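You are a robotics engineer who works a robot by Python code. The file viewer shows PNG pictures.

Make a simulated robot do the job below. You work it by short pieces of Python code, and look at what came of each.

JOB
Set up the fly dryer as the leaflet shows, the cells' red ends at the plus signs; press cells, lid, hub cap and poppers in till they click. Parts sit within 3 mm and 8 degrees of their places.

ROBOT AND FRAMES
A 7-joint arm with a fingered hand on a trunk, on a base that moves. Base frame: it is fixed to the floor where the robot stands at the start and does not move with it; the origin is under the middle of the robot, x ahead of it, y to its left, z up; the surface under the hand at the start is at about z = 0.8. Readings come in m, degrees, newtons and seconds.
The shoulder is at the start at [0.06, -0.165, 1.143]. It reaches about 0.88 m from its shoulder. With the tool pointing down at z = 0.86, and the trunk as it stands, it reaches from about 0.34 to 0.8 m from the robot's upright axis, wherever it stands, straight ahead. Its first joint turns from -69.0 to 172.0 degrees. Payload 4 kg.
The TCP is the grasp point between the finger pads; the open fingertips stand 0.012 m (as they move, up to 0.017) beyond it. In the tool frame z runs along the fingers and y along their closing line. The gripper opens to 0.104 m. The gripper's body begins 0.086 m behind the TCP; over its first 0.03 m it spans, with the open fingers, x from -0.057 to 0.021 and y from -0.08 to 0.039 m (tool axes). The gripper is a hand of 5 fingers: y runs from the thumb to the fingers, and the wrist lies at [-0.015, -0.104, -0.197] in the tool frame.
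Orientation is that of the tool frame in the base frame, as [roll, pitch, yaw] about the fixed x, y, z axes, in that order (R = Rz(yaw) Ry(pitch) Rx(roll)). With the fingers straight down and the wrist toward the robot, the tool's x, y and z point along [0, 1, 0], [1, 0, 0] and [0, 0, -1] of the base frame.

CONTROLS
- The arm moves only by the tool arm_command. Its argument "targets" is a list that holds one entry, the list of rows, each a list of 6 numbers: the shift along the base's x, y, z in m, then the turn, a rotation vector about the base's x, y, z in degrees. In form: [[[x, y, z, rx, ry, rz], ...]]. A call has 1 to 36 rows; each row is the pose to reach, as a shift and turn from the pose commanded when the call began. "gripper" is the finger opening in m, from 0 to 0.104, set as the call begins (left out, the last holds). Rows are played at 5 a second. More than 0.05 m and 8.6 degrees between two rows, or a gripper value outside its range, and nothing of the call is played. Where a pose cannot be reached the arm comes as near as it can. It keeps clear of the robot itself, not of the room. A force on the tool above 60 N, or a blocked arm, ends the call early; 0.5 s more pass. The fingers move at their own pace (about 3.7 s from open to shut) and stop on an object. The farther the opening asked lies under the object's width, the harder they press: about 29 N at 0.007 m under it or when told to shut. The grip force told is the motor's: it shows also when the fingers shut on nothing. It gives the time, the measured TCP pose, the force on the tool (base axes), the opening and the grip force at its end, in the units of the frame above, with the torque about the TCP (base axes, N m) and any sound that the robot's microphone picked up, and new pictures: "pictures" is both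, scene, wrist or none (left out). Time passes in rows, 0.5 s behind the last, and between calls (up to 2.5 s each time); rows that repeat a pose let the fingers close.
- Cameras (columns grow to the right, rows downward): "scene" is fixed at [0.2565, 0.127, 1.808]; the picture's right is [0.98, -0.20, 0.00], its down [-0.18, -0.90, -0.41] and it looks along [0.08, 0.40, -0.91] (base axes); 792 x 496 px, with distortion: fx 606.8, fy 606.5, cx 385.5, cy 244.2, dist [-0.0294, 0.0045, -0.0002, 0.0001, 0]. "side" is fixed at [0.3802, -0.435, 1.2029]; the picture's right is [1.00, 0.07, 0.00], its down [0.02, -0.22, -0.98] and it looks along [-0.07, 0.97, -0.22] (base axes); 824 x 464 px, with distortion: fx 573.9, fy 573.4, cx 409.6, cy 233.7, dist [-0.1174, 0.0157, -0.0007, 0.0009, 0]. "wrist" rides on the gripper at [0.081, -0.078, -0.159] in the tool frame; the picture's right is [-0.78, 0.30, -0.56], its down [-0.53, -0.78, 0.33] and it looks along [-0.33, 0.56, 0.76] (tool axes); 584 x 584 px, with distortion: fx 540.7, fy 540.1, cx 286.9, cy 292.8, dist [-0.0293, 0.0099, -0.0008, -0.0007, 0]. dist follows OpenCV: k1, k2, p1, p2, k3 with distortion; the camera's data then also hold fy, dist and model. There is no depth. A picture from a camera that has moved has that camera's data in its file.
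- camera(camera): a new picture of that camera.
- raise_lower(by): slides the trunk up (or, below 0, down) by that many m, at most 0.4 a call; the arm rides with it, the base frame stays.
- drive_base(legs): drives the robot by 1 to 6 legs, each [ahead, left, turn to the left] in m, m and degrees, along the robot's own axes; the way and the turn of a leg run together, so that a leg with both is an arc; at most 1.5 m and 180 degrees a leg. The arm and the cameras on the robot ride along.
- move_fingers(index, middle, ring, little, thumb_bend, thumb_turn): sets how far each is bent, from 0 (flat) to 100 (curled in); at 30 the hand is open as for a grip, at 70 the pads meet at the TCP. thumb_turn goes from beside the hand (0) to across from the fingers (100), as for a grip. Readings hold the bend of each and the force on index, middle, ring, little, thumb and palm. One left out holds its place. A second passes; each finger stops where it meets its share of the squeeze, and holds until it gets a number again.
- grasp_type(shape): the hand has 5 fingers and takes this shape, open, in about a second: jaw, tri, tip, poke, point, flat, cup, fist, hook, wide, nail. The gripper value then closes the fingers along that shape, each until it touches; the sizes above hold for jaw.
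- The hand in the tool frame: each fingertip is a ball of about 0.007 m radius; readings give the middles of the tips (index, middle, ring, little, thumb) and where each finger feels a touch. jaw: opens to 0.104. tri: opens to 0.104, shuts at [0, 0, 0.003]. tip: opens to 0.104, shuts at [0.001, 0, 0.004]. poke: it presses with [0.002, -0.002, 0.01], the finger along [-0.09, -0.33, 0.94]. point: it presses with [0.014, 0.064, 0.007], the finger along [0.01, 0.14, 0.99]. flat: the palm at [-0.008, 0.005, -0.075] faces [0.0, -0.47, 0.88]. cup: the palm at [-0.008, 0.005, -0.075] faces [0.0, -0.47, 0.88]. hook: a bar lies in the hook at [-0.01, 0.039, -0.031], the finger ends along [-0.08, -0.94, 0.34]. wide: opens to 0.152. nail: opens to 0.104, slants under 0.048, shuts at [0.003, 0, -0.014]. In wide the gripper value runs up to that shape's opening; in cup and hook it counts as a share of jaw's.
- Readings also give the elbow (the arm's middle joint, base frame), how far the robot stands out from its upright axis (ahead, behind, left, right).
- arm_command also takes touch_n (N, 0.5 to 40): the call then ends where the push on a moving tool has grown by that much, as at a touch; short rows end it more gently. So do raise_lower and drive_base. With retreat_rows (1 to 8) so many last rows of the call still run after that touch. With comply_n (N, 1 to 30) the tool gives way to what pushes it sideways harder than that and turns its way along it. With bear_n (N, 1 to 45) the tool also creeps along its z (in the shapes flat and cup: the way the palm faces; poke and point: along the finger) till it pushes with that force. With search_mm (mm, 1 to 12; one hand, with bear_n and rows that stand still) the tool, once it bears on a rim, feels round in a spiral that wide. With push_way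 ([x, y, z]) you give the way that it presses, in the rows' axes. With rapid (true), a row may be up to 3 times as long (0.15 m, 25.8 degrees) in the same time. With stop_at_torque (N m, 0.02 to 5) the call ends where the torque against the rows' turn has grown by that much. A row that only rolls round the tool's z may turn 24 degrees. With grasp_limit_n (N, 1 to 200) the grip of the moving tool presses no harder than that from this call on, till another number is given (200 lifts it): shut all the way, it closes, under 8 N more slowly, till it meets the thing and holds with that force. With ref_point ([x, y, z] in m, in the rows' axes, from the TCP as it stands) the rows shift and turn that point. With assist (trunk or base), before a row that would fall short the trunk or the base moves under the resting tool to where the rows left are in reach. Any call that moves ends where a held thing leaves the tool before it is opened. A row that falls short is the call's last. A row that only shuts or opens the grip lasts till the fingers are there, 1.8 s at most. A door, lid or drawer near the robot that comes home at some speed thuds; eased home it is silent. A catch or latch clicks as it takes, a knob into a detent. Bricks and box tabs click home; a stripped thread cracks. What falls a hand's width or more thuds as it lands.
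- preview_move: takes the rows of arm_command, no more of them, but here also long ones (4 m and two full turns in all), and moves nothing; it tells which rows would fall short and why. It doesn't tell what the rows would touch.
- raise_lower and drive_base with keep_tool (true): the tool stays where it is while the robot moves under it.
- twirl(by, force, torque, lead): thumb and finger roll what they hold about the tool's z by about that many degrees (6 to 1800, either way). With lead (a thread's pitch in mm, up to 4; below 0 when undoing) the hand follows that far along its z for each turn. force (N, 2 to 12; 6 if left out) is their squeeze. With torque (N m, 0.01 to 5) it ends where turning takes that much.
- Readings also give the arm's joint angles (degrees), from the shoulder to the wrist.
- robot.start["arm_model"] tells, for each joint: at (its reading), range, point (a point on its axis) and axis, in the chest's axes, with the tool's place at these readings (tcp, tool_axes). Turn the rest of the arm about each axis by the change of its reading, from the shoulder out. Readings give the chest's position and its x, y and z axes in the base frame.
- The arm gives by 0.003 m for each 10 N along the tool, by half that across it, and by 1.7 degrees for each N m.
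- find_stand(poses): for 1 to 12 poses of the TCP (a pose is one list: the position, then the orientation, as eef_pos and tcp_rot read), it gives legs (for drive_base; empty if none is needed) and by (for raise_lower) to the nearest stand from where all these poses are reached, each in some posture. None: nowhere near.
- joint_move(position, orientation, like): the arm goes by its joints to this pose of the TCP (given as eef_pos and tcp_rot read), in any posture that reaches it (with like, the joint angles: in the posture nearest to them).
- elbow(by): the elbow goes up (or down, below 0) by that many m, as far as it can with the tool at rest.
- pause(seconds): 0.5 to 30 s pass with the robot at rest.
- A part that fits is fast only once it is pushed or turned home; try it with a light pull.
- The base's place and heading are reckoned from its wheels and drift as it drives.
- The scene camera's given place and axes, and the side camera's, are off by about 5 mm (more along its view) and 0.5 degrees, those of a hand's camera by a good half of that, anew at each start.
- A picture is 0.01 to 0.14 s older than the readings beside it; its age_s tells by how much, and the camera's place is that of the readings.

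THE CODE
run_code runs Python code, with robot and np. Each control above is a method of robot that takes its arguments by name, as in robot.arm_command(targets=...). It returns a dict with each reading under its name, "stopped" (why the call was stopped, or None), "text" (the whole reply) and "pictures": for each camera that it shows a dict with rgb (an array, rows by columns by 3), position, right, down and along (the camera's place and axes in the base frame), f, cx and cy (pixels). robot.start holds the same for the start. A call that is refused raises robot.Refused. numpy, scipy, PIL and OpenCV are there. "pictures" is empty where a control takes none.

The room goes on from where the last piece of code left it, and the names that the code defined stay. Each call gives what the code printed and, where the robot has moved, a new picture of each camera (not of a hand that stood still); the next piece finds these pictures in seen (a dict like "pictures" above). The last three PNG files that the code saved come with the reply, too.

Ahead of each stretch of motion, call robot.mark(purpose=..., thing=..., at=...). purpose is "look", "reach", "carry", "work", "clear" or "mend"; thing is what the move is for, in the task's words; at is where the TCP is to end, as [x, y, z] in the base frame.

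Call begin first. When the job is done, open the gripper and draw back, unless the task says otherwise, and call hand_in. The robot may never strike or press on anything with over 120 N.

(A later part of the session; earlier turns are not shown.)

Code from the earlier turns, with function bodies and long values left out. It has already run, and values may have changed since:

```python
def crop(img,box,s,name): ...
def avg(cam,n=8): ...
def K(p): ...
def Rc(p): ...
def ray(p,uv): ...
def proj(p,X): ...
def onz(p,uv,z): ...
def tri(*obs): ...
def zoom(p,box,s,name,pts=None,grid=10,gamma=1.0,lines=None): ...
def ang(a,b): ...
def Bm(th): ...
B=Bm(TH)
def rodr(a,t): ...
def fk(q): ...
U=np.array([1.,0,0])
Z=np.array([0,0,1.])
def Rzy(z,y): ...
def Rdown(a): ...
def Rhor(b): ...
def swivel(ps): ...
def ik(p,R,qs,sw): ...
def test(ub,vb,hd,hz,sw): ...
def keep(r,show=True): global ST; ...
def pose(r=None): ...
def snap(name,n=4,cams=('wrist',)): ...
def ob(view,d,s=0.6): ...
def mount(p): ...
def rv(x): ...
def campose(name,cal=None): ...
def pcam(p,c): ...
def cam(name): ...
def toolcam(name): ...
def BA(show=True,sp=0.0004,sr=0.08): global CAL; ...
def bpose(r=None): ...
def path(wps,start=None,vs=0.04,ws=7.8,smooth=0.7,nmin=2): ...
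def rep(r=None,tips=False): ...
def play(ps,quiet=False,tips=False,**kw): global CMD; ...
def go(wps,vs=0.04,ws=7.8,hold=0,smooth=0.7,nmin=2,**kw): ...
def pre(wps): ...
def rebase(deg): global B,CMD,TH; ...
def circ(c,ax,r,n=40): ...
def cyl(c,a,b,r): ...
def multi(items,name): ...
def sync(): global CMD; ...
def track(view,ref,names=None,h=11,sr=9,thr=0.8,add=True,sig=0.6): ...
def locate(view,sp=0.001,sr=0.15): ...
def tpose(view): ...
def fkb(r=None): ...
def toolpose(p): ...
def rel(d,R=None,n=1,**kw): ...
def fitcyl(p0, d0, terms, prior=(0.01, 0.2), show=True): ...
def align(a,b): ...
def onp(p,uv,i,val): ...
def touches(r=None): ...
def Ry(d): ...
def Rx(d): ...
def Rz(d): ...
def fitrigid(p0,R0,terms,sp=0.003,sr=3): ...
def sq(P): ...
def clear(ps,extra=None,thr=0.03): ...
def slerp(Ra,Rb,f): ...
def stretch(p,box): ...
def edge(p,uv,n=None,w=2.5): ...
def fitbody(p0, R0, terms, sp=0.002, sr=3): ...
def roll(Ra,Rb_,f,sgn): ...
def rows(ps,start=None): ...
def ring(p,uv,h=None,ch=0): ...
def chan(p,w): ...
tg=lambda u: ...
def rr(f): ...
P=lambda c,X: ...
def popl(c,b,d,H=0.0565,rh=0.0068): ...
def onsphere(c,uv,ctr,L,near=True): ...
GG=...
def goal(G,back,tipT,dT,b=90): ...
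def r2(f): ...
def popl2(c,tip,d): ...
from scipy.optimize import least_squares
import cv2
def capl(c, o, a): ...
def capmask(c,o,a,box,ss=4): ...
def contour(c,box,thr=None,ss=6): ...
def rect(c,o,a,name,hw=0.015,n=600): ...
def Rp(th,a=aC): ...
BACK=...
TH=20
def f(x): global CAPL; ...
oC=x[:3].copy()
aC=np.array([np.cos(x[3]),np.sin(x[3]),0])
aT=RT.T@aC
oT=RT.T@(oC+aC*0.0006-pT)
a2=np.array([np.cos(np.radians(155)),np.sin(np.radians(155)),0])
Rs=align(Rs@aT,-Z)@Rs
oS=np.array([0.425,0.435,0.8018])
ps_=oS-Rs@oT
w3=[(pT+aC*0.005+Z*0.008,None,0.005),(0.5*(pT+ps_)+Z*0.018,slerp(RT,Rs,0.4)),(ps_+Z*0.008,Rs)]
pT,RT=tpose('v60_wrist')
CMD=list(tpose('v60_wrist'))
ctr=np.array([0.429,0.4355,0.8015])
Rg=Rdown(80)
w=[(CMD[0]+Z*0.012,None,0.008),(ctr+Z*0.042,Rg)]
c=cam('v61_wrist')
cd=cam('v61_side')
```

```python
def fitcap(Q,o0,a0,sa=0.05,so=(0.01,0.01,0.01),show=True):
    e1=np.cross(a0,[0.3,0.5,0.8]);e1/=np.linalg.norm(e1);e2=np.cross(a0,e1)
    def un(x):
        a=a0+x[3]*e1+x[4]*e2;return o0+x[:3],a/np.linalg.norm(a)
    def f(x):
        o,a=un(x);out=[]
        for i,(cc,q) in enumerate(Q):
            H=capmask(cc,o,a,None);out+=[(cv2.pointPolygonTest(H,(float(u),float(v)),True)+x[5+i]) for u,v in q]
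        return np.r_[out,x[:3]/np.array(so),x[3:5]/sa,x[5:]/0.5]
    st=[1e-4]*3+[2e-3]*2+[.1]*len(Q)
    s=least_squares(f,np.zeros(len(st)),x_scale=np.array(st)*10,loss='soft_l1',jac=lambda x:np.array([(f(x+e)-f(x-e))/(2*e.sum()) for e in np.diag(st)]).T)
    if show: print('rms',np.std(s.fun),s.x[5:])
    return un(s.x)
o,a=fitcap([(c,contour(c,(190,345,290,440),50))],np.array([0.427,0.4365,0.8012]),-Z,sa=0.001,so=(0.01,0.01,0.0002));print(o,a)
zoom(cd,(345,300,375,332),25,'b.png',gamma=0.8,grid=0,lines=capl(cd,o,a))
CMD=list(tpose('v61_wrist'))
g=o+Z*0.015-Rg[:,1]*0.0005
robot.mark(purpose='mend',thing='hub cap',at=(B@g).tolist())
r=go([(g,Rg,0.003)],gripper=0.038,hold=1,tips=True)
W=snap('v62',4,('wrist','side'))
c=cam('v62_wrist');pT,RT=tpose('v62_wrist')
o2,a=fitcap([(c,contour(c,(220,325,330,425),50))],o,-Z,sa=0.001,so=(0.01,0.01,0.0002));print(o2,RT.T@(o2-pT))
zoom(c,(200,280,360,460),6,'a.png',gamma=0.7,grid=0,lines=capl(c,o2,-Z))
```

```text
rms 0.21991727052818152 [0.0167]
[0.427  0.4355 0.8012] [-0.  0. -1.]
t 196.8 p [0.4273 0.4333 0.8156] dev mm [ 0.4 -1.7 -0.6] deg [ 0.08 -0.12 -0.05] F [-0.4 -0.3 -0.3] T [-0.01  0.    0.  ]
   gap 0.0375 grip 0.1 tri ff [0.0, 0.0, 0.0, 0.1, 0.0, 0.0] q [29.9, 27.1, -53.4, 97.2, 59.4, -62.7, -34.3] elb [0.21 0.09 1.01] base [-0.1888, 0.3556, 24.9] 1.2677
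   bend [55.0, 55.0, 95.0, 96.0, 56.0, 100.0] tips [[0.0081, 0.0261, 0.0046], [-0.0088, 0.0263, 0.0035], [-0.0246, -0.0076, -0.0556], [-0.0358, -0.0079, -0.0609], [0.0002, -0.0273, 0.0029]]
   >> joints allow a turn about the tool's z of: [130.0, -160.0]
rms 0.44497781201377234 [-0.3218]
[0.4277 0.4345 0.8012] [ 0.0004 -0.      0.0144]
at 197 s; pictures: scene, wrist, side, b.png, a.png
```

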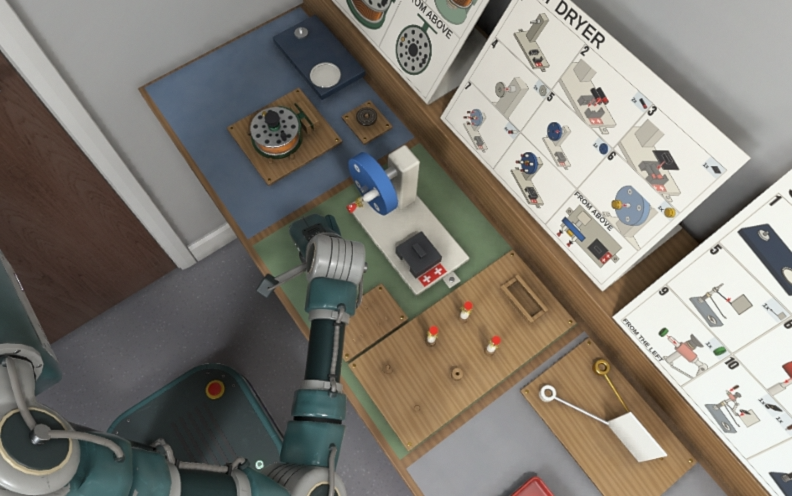

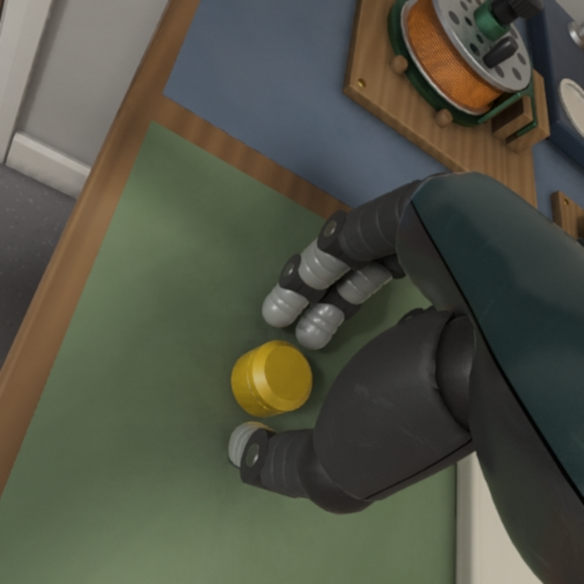

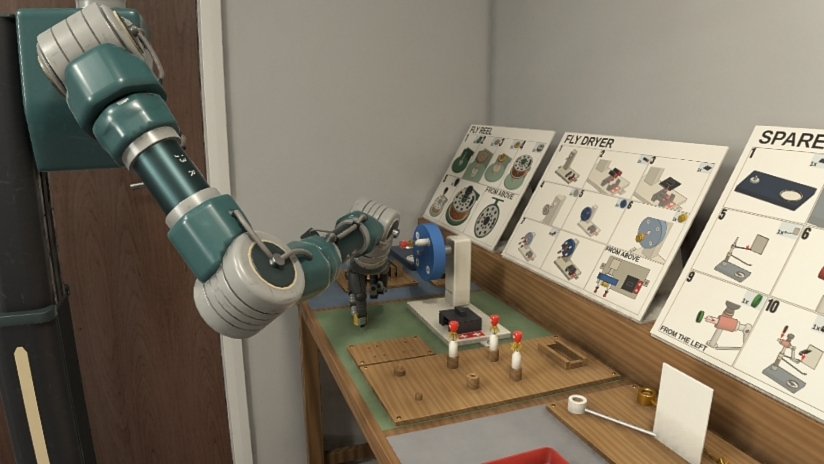

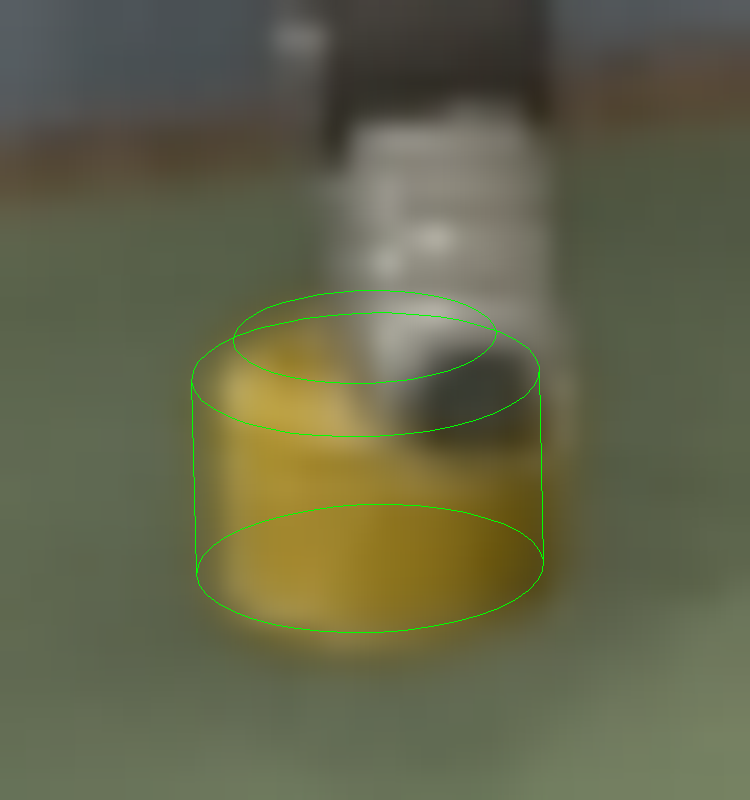

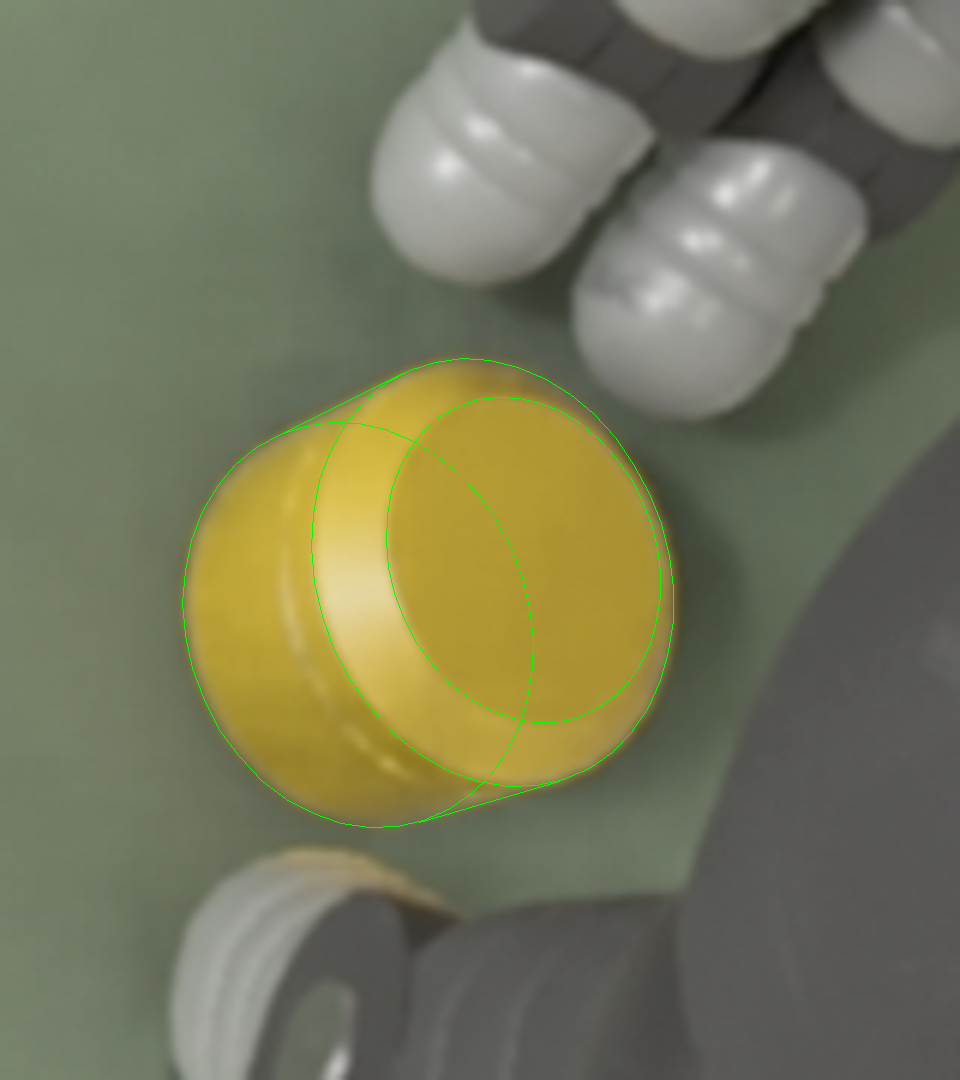

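```python
CMD=list(tpose('v62_wrist'))
r=go([(CMD[0]+Z*0.0013,None)],hold=3,gripper=0.0,grasp_limit_n=16,tips=True)
W=snap('v63',4,('wrist','side'))
c=cam('v63_wrist');pT,RT=tpose('v63_wrist');CMD=[pT.copy(),RT.copy()]
zoom(c,(200,280,360,460),6,'a.png',gamma=0.7,grid=0,lines=capl(c,o2,-Z))
oT=RT.T@(o2-pT);aT=RT.T@(-Z);print(oT,aT)
SH=np.array([0.5561,0.4437,0.9249])
pg,Rg=goal(SH,0.026,oT,aT,b=75)
w=[(pT+Z*0.02-U*0.003,None,0.01),(np.array([0.425,0.44,0.885]),slerp(RT,Rg,0.5)),(np.array([0.455,pg[1],pg[2]]),Rg),(pg,Rg,0.02)]
clear(path(w),BACK);clear([goal(SH,0,oT,aT,b=75)],BACK);pre(w)
```

```text
t 199.0 p [0.4266 0.4345 0.8178] dev mm [-1.5  0.1  0.9] deg [-0.11 -0.    0.03] F [ 1.1 -0.7 -0.1] T [ 0.   -0.01 -0.02]
   gap 0.018 grip 16.4 tri ff [7.0, 7.9, 0.0, 0.0, 14.3, 0.0] q [29.9, 27.2, -53.4, 97.6, 59.3, -62.9, -34.0] elb [0.21 0.09 1.01] base [-0.1888, 0.3556, 24.9] 1.2677
   bend [64.0, 63.0, 100.0, 100.0, 62.0, 100.0] tips [[0.0082, 0.0135, 0.0041], [-0.0093, 0.016, 0.0043], [-0.0248, -0.0069, -0.0642], [-0.0364, -0.0059, -0.069], [-0.0008, -0.017, 0.003]]
   >> mean force: [-0.18, 0.09, -0.16]
   >> touch: [[0.0056, 0.0109, 0.0039], [-0.0072, 0.0119, 0.0035], -, -, [-0.0001, -0.0129, 0.003]]
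   >> joints allow a turn about the tool's z of: [130.0, -160.0]
[-0.0006 -0.0005  0.0163] [ 0.0009 -0.0003  1.    ]
clearance (m,row,sphere): {'table': (0.0077, 0, 0), 'q2': (0.0153, 22, 2), 'shaft': (0.0225, 23, 0)} rows 24
clearance (m,row,sphere): {'shaft': (0.0087, 0, 2), 'washer': (0.0282, 0, 0), 'wheel2': (0.0042, 0, 2), 'q2': (0.0153, 0, 2)} rows 1
24 every row is in reach
fingertips at the last pose, as now bent (base frame): [[0.286, 0.61, 0.913], [0.279, 0.624, 0.907], [0.209, 0.615, 0.924], [0.199, 0.623, 0.921], [0.278, 0.624, 0.941]]
at 199 s; pictures: scene, wrist, side, a.png
```

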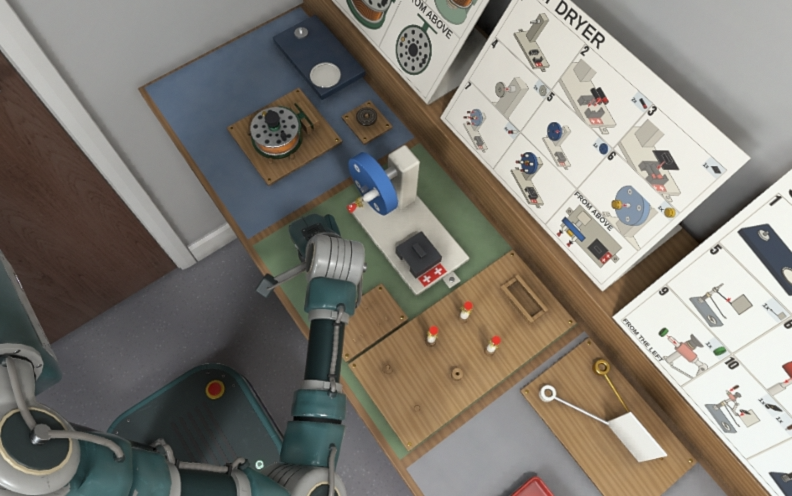

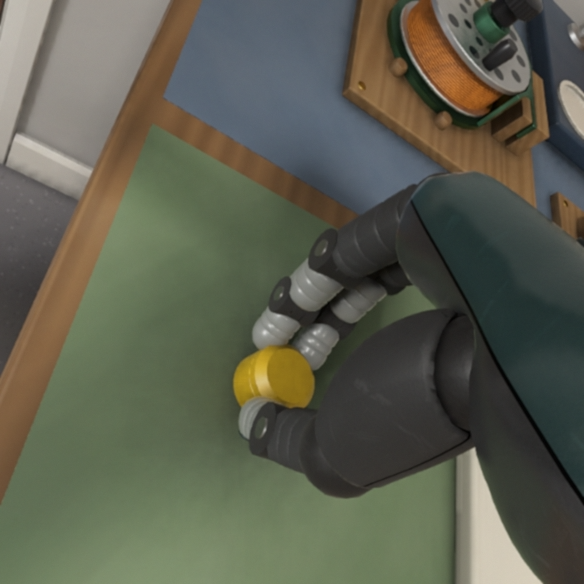

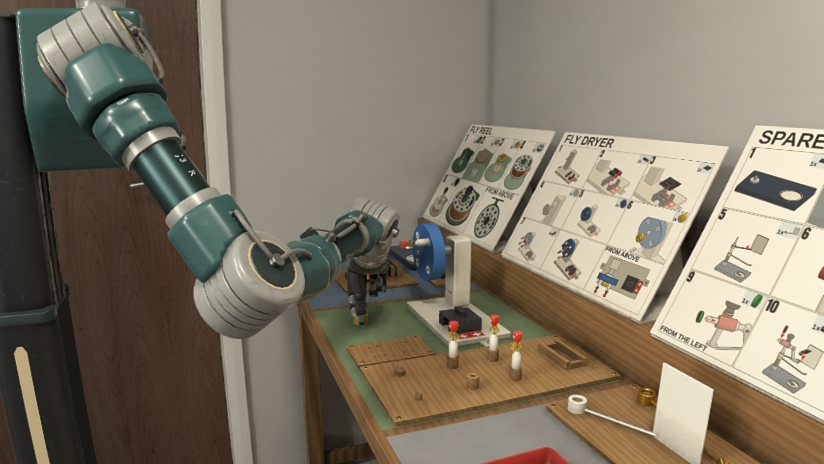

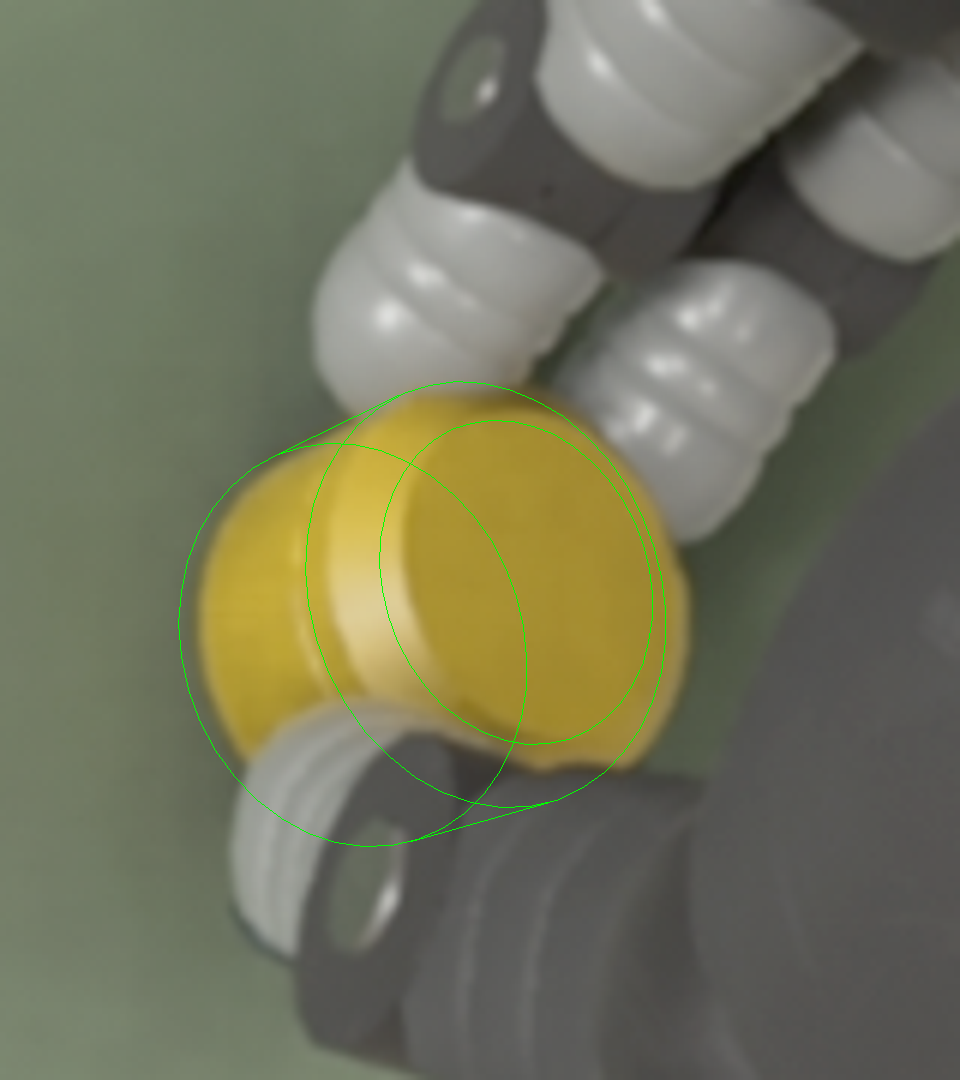

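```python
robot.mark(purpose='mend',thing='hub cap',at=(B@goal(SH,0,oT,aT,b=75)[0]).tolist())
r=go(w,hold=1,tips=True)
W=snap('v64',6,('wrist','side','scene'))
c=cam('v64_wrist');cd=cam('v64_side');cs=cam('v64_scene');pT,RT=tpose('v64_wrist')
zoom(c,(190,320,330,440),8,'a.png',gamma=0.7,grid=10,lines=capl(c,pT+RT@oT,RT@aT))
zoom(cd,(375,225,445,280),16,'b.png',gamma=0.8,grid=0,lines=capl(cd,pT+RT@oT,RT@aT))
zoom(cs,(322,165,392,220),16,'c.png',gamma=0.8,grid=0,lines=capl(cs,pT+RT@oT,RT@aT))
```

```text
t 204.4 p [0.5144 0.4424 0.9273] dev mm [ 0.6 -0.5  2.7] deg [-0.1  -0.32  0.08] F [-0.6  0.5  0.2] T [-0.01  0.    0.  ]
   gap 0.0174 grip 15.7 tri ff [6.9, 7.9, 0.0, 0.0, 14.4, 0.0] q [70.1, 10.2, -114.1, 102.8, 13.6, -95.1, -78.8] elb [0.35 0.19 1.15] base [-0.1888, 0.3556, 24.9] 1.2679
   bend [64.0, 63.0, 100.0, 100.0, 62.0, 100.0] tips [[0.0082, 0.0135, 0.0041], [-0.0093, 0.016, 0.0043], [-0.0244, -0.0054, -0.0643], [-0.0368, -0.0057, -0.0715], [-0.0008, -0.017, 0.003]]
   >> touch: [[0.0055, 0.011, 0.0038], [-0.0076, 0.012, 0.0039], -, -, [-0.0004, -0.0122, 0.003]]
   >> joints allow a turn about the tool's z of: [260.0, -70.0]
at 204 s; pictures: scene, wrist, side, a.png, b.png, c.png
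```

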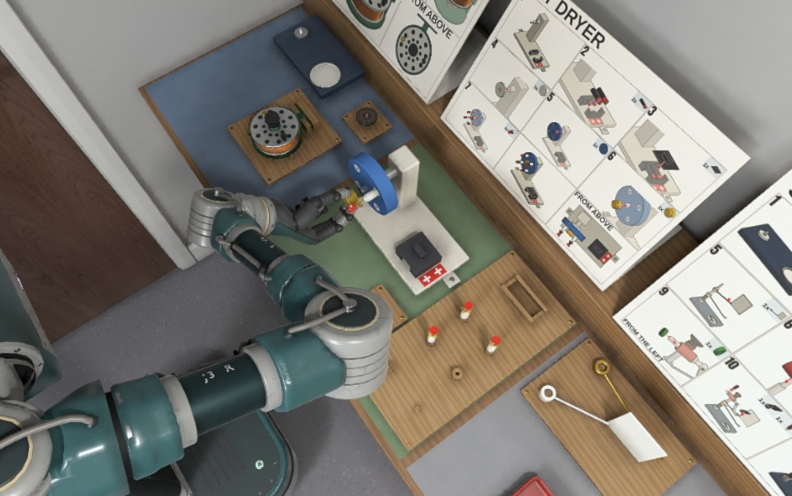

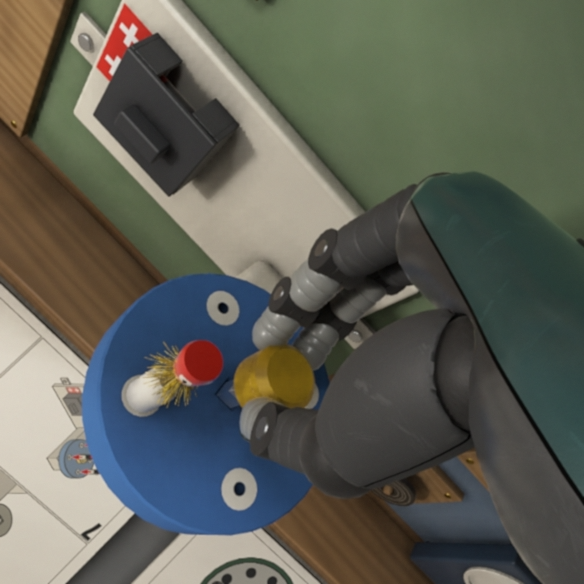

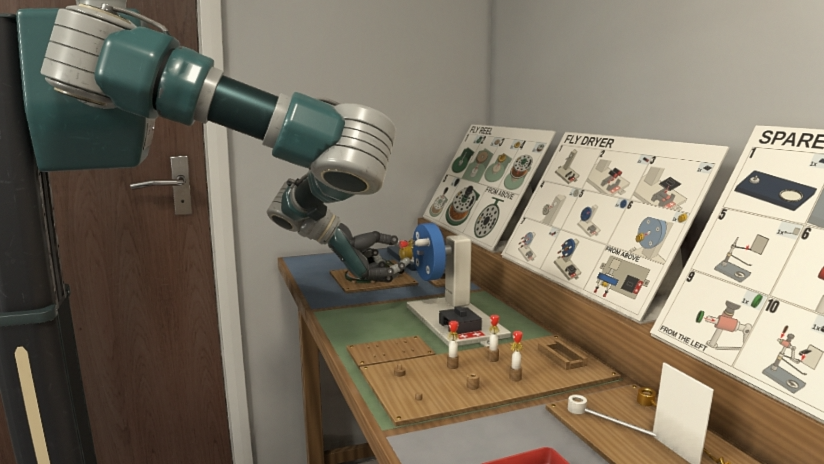

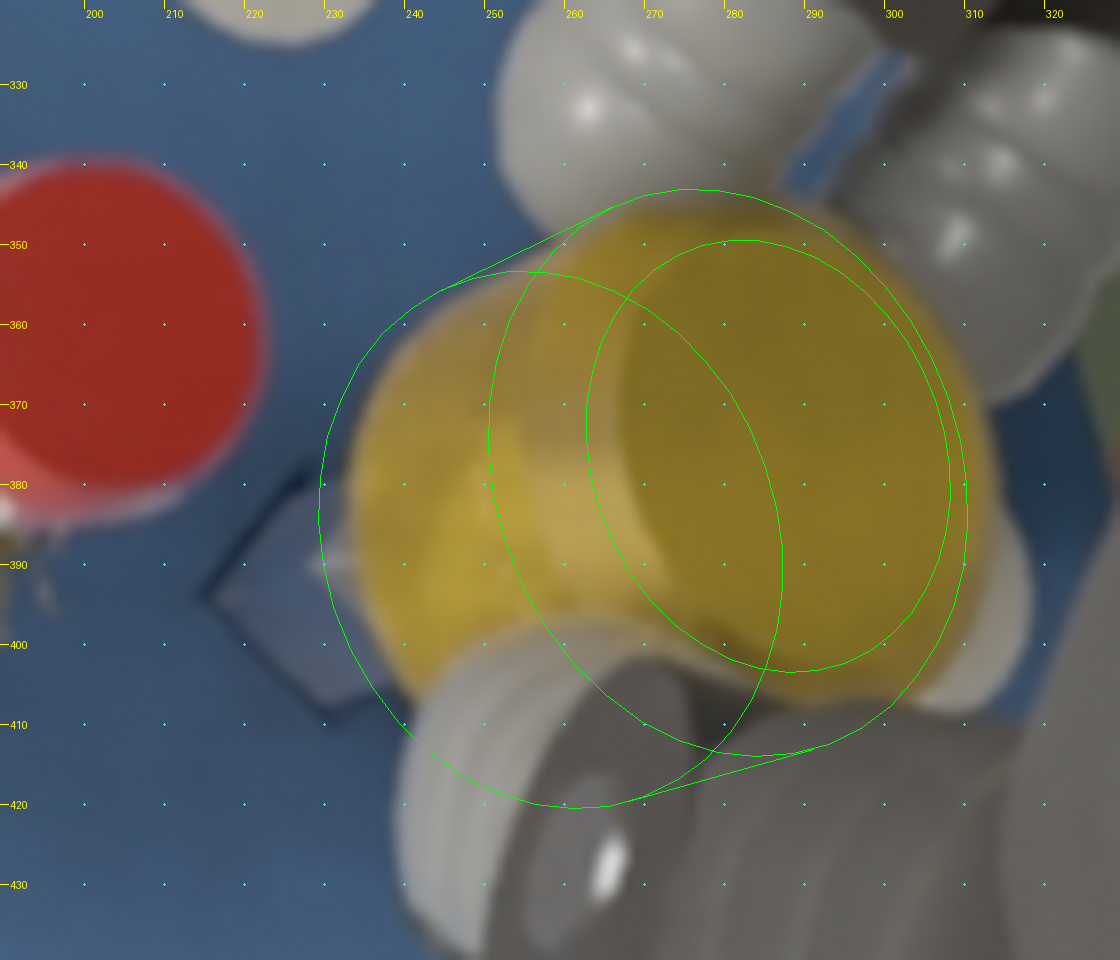

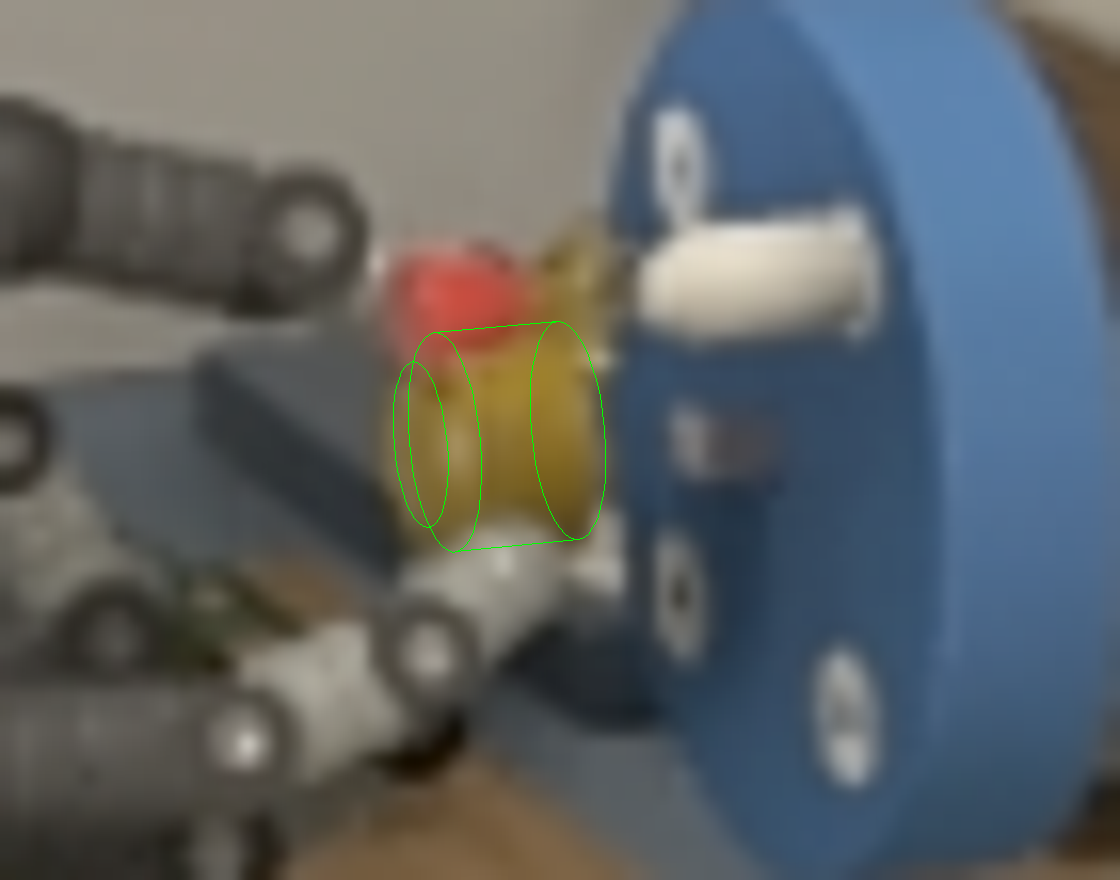

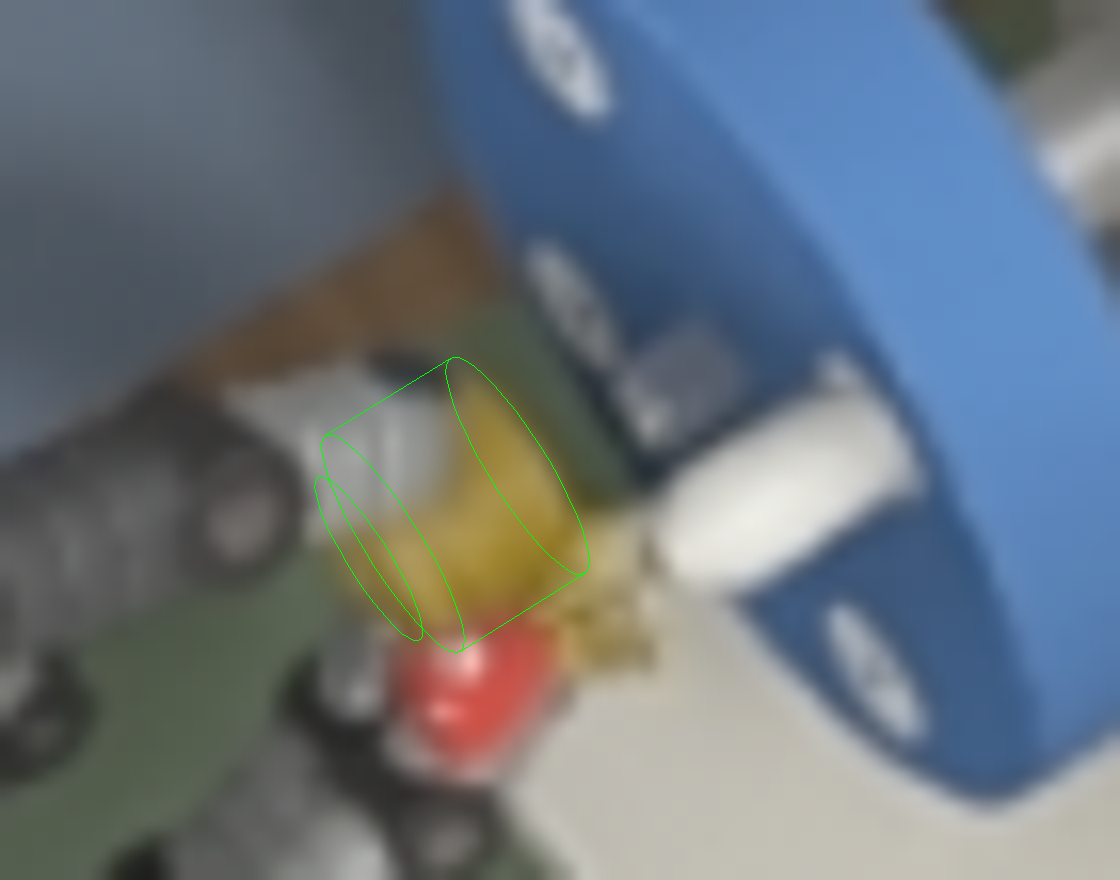

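```python
ob('v64_wrist',{'G4':ring(c,(222,307),28),'G1':ring(c,(239,488),32)},0.25)
track('v64_wrist','v48_wrist',names=['tabR'],h=9)
locate('v64_wrist');c=cam('v64_wrist');pT,RT=tpose('v64_wrist');print(pT)
qw=contour(c,(228,338,322,412),45)
keepm=(qw[:,1]<400)&~((qw[:,0]>244)&(qw[:,0]<305)&(qw[:,1]>390))
qw=qw[keepm]
top=np.array([(266.6,370),(267.2,362),(268.5,383),(270.5,355),(272.5,391)])
qd=contour(cd,(396,249,416,259),38);qd=qd[(qd[:,1]>249.7)&(qd[:,1]<256.5)]
qs=contour(cs,(338,185,362,208),45);qs=qs[((qs[:,0]>351)&(qs[:,1]<196)&(qs[:,1]>189.5)&(qs[:,0]-qs[:,1]*0.7>218))|((qs[:,0]<346.5)&(qs[:,1]>199.5)&(qs[:,1]<204))]
o,a=fitcap([(c,qw),(cd,qd),(cs,qs)],pT+RT@np.array([-0.0006,-0.0005,0.015]),RT[:,2],sa=0.03)
print(o,a,RT.T@(o-pT),RT.T@a)
zoom(c,(190,320,330,440),8,'a.png',gamma=0.7,grid=0,lines=capl(c,o,a),pts=qw)
zoom(cd,(375,225,445,280),16,'b.png',gamma=0.8,grid=0,lines=capl(cd,o,a),pts=qd)
zoom(cs,(322,165,392,220),16,'c.png',gamma=0.8,grid=0,lines=capl(cs,o,a),pts=qs)
```

```text
tabR [-0.4  1.2] 0.93; 
v64_wrist true-read [-0.32 -0.21 -0.67 -0.1   0.    0.02] n 3 rms 1.04
[0.5149 0.4436 0.9262]
rms 0.45883631552487864 [-0.4397 -0.3122 -0.0236]
[0.5315 0.446  0.9254] [ 0.9992  0.034  -0.0201] [-0.0025  0.0003  0.0167] [-0.0373  0.0149  0.9992]
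at 204 s; pictures: a.png, b.png, c.png
```

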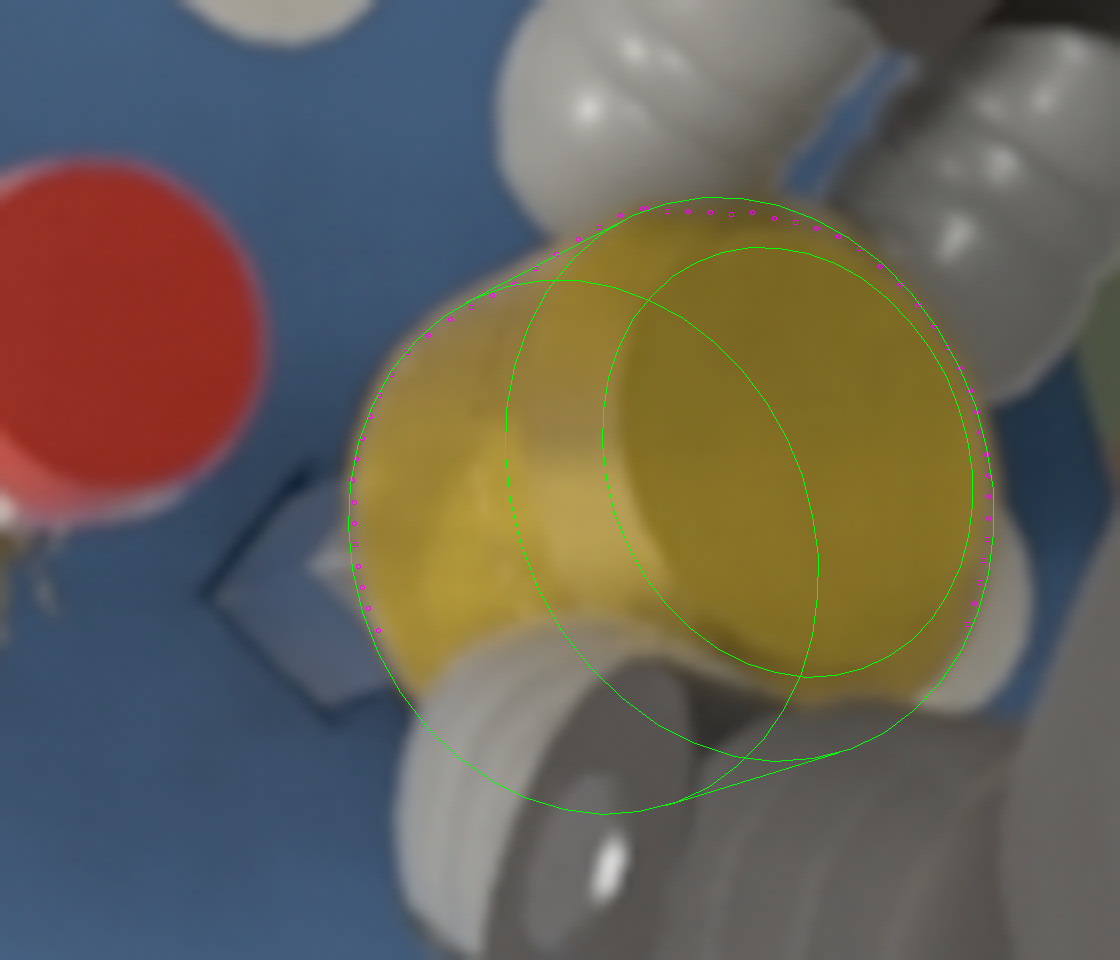

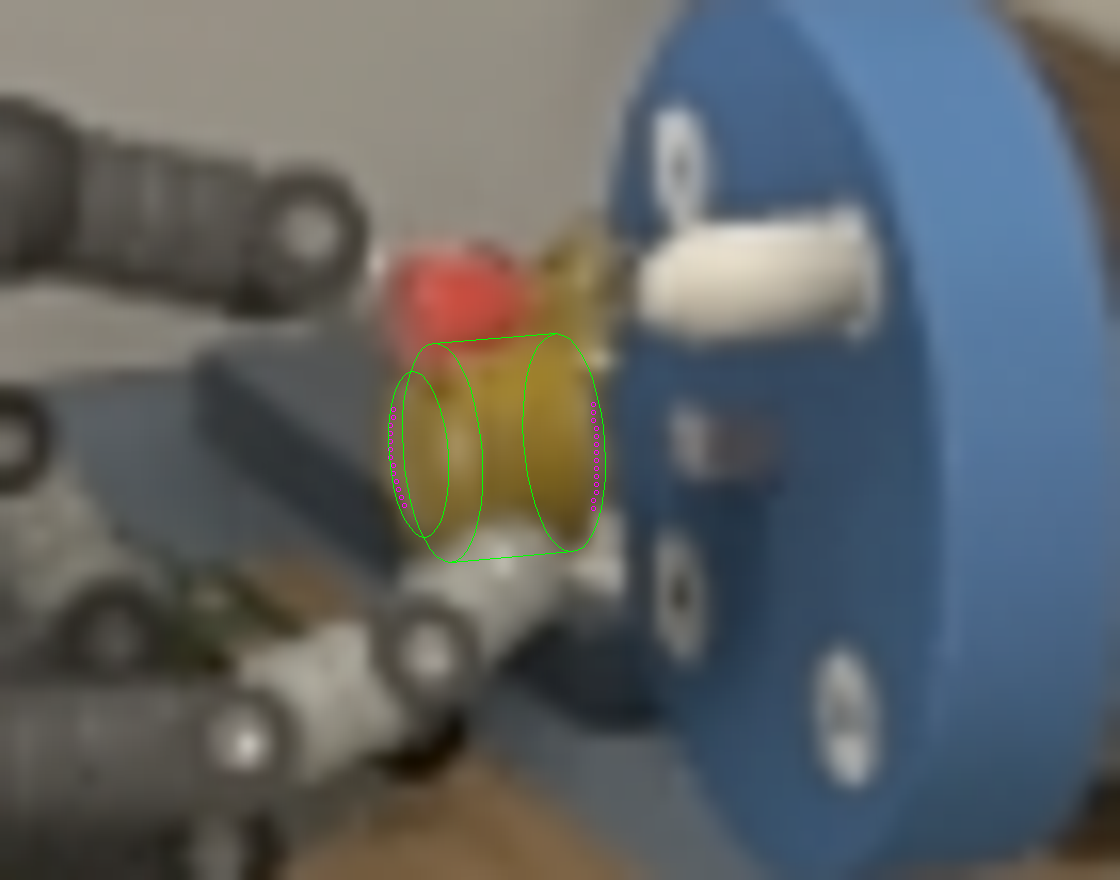

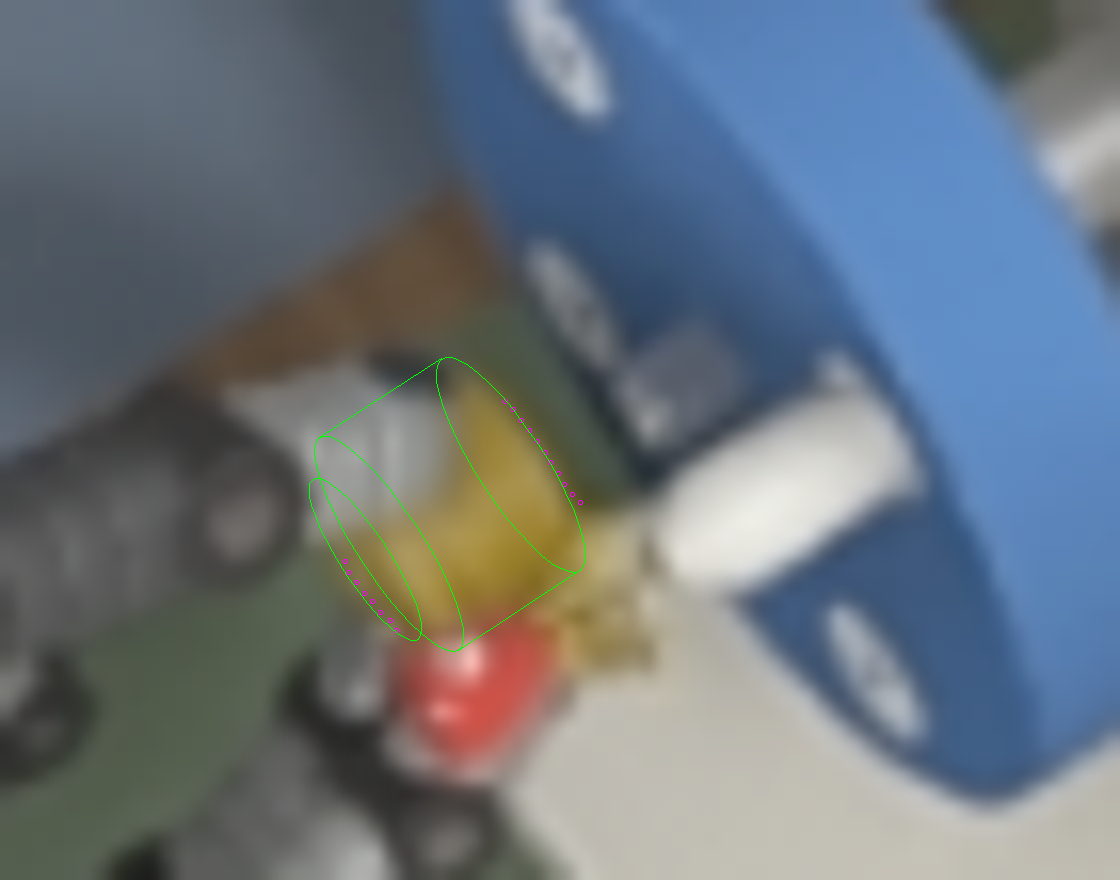

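```python
print(P(c,SH))
oT=np.array([-0.0019,0.0002,0.016]);aT=np.array([-0.008,0.005,1.0]);aT/=np.linalg.norm(aT)
CMD=[pT.copy(),RT.copy()]
p1_,R1_=goal(SH,0.017,oT,aT,b=75);p2_,_=goal(SH,0.0,oT,aT,b=75);print(p1_,p2_)
r=go([(p1_,R1_,0.005),(p2_,R1_,0.003)],touch_n=4,tips=True)
W=snap('v65',4,('wrist','side','scene'))
c=cam('v65_wrist');cd=cam('v65_side');cs=cam('v65_scene')
ob('v65_wrist',{'G4':ring(c,P(c,GG['G4']),30),'G1':ring(c,P(c,GG['G1']),34)},0.25);locate('v65_wrist');c=cam('v65_wrist');print(tpose('v65_wrist')[0])
zoom(c,(190,250,350,530),4,'a.png',gamma=0.7,grid=0,lines=capl(c,SH,U))
zoom(cd,(385,225,455,280),16,'b.png',gamma=0.8,grid=0,lines=capl(cd,SH,U))
```

```text
[229.7611 393.9232]
[0.5231 0.442  0.9255] [0.5401 0.442  0.9255]
t 207.1 p [0.5386 0.441  0.9248] dev mm [-1.5 -1.  -0.7] deg [-0.    0.2  -0.03] F [-1.1  0.2  1.9] T [ 0.03 -0.01  0.05]
   gap 0.0174 grip 16.1 tri ff [6.8, 7.8, 0.0, 0.0, 16.2, 0.0] q [70.6, 10.3, -113.3, 99.0, 14.4, -91.6, -80.3] elb [0.36 0.19 1.15] base [-0.1888, 0.3556, 24.9] 1.2679
   bend [65.0, 64.0, 100.0, 100.0, 62.0, 100.0] tips [[0.0082, 0.0135, 0.0041], [-0.0093, 0.016, 0.0043], [-0.0244, -0.0054, -0.0643], [-0.0368, -0.0057, -0.0715], [0.0002, -0.0177, 0.0022]]
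   >> touch: [[0.0046, 0.01, 0.0039], [-0.0076, 0.0118, 0.0039], -, -, [-0.0002, -0.0129, 0.0026]]
   >> joints allow a turn about the tool's z of: [260.0, -70.0]
   >> stopped in row 9: the force on the tool changed by as much as was asked; the commanded pose now lies on the row's line, as far along as the tool got
STOPPED stopped in row 9: the force on the tool changed by as much as was asked; the commanded pose now lies on the row's line, as far along as the tool got
v65_wrist true-read [-0.72  0.26 -0.35 -0.17 -0.05  0.05] n 2 rms 0.33
[0.5382 0.4418 0.9245]
at 207 s; pictures: scene, wrist, side, a.png, b.png
```

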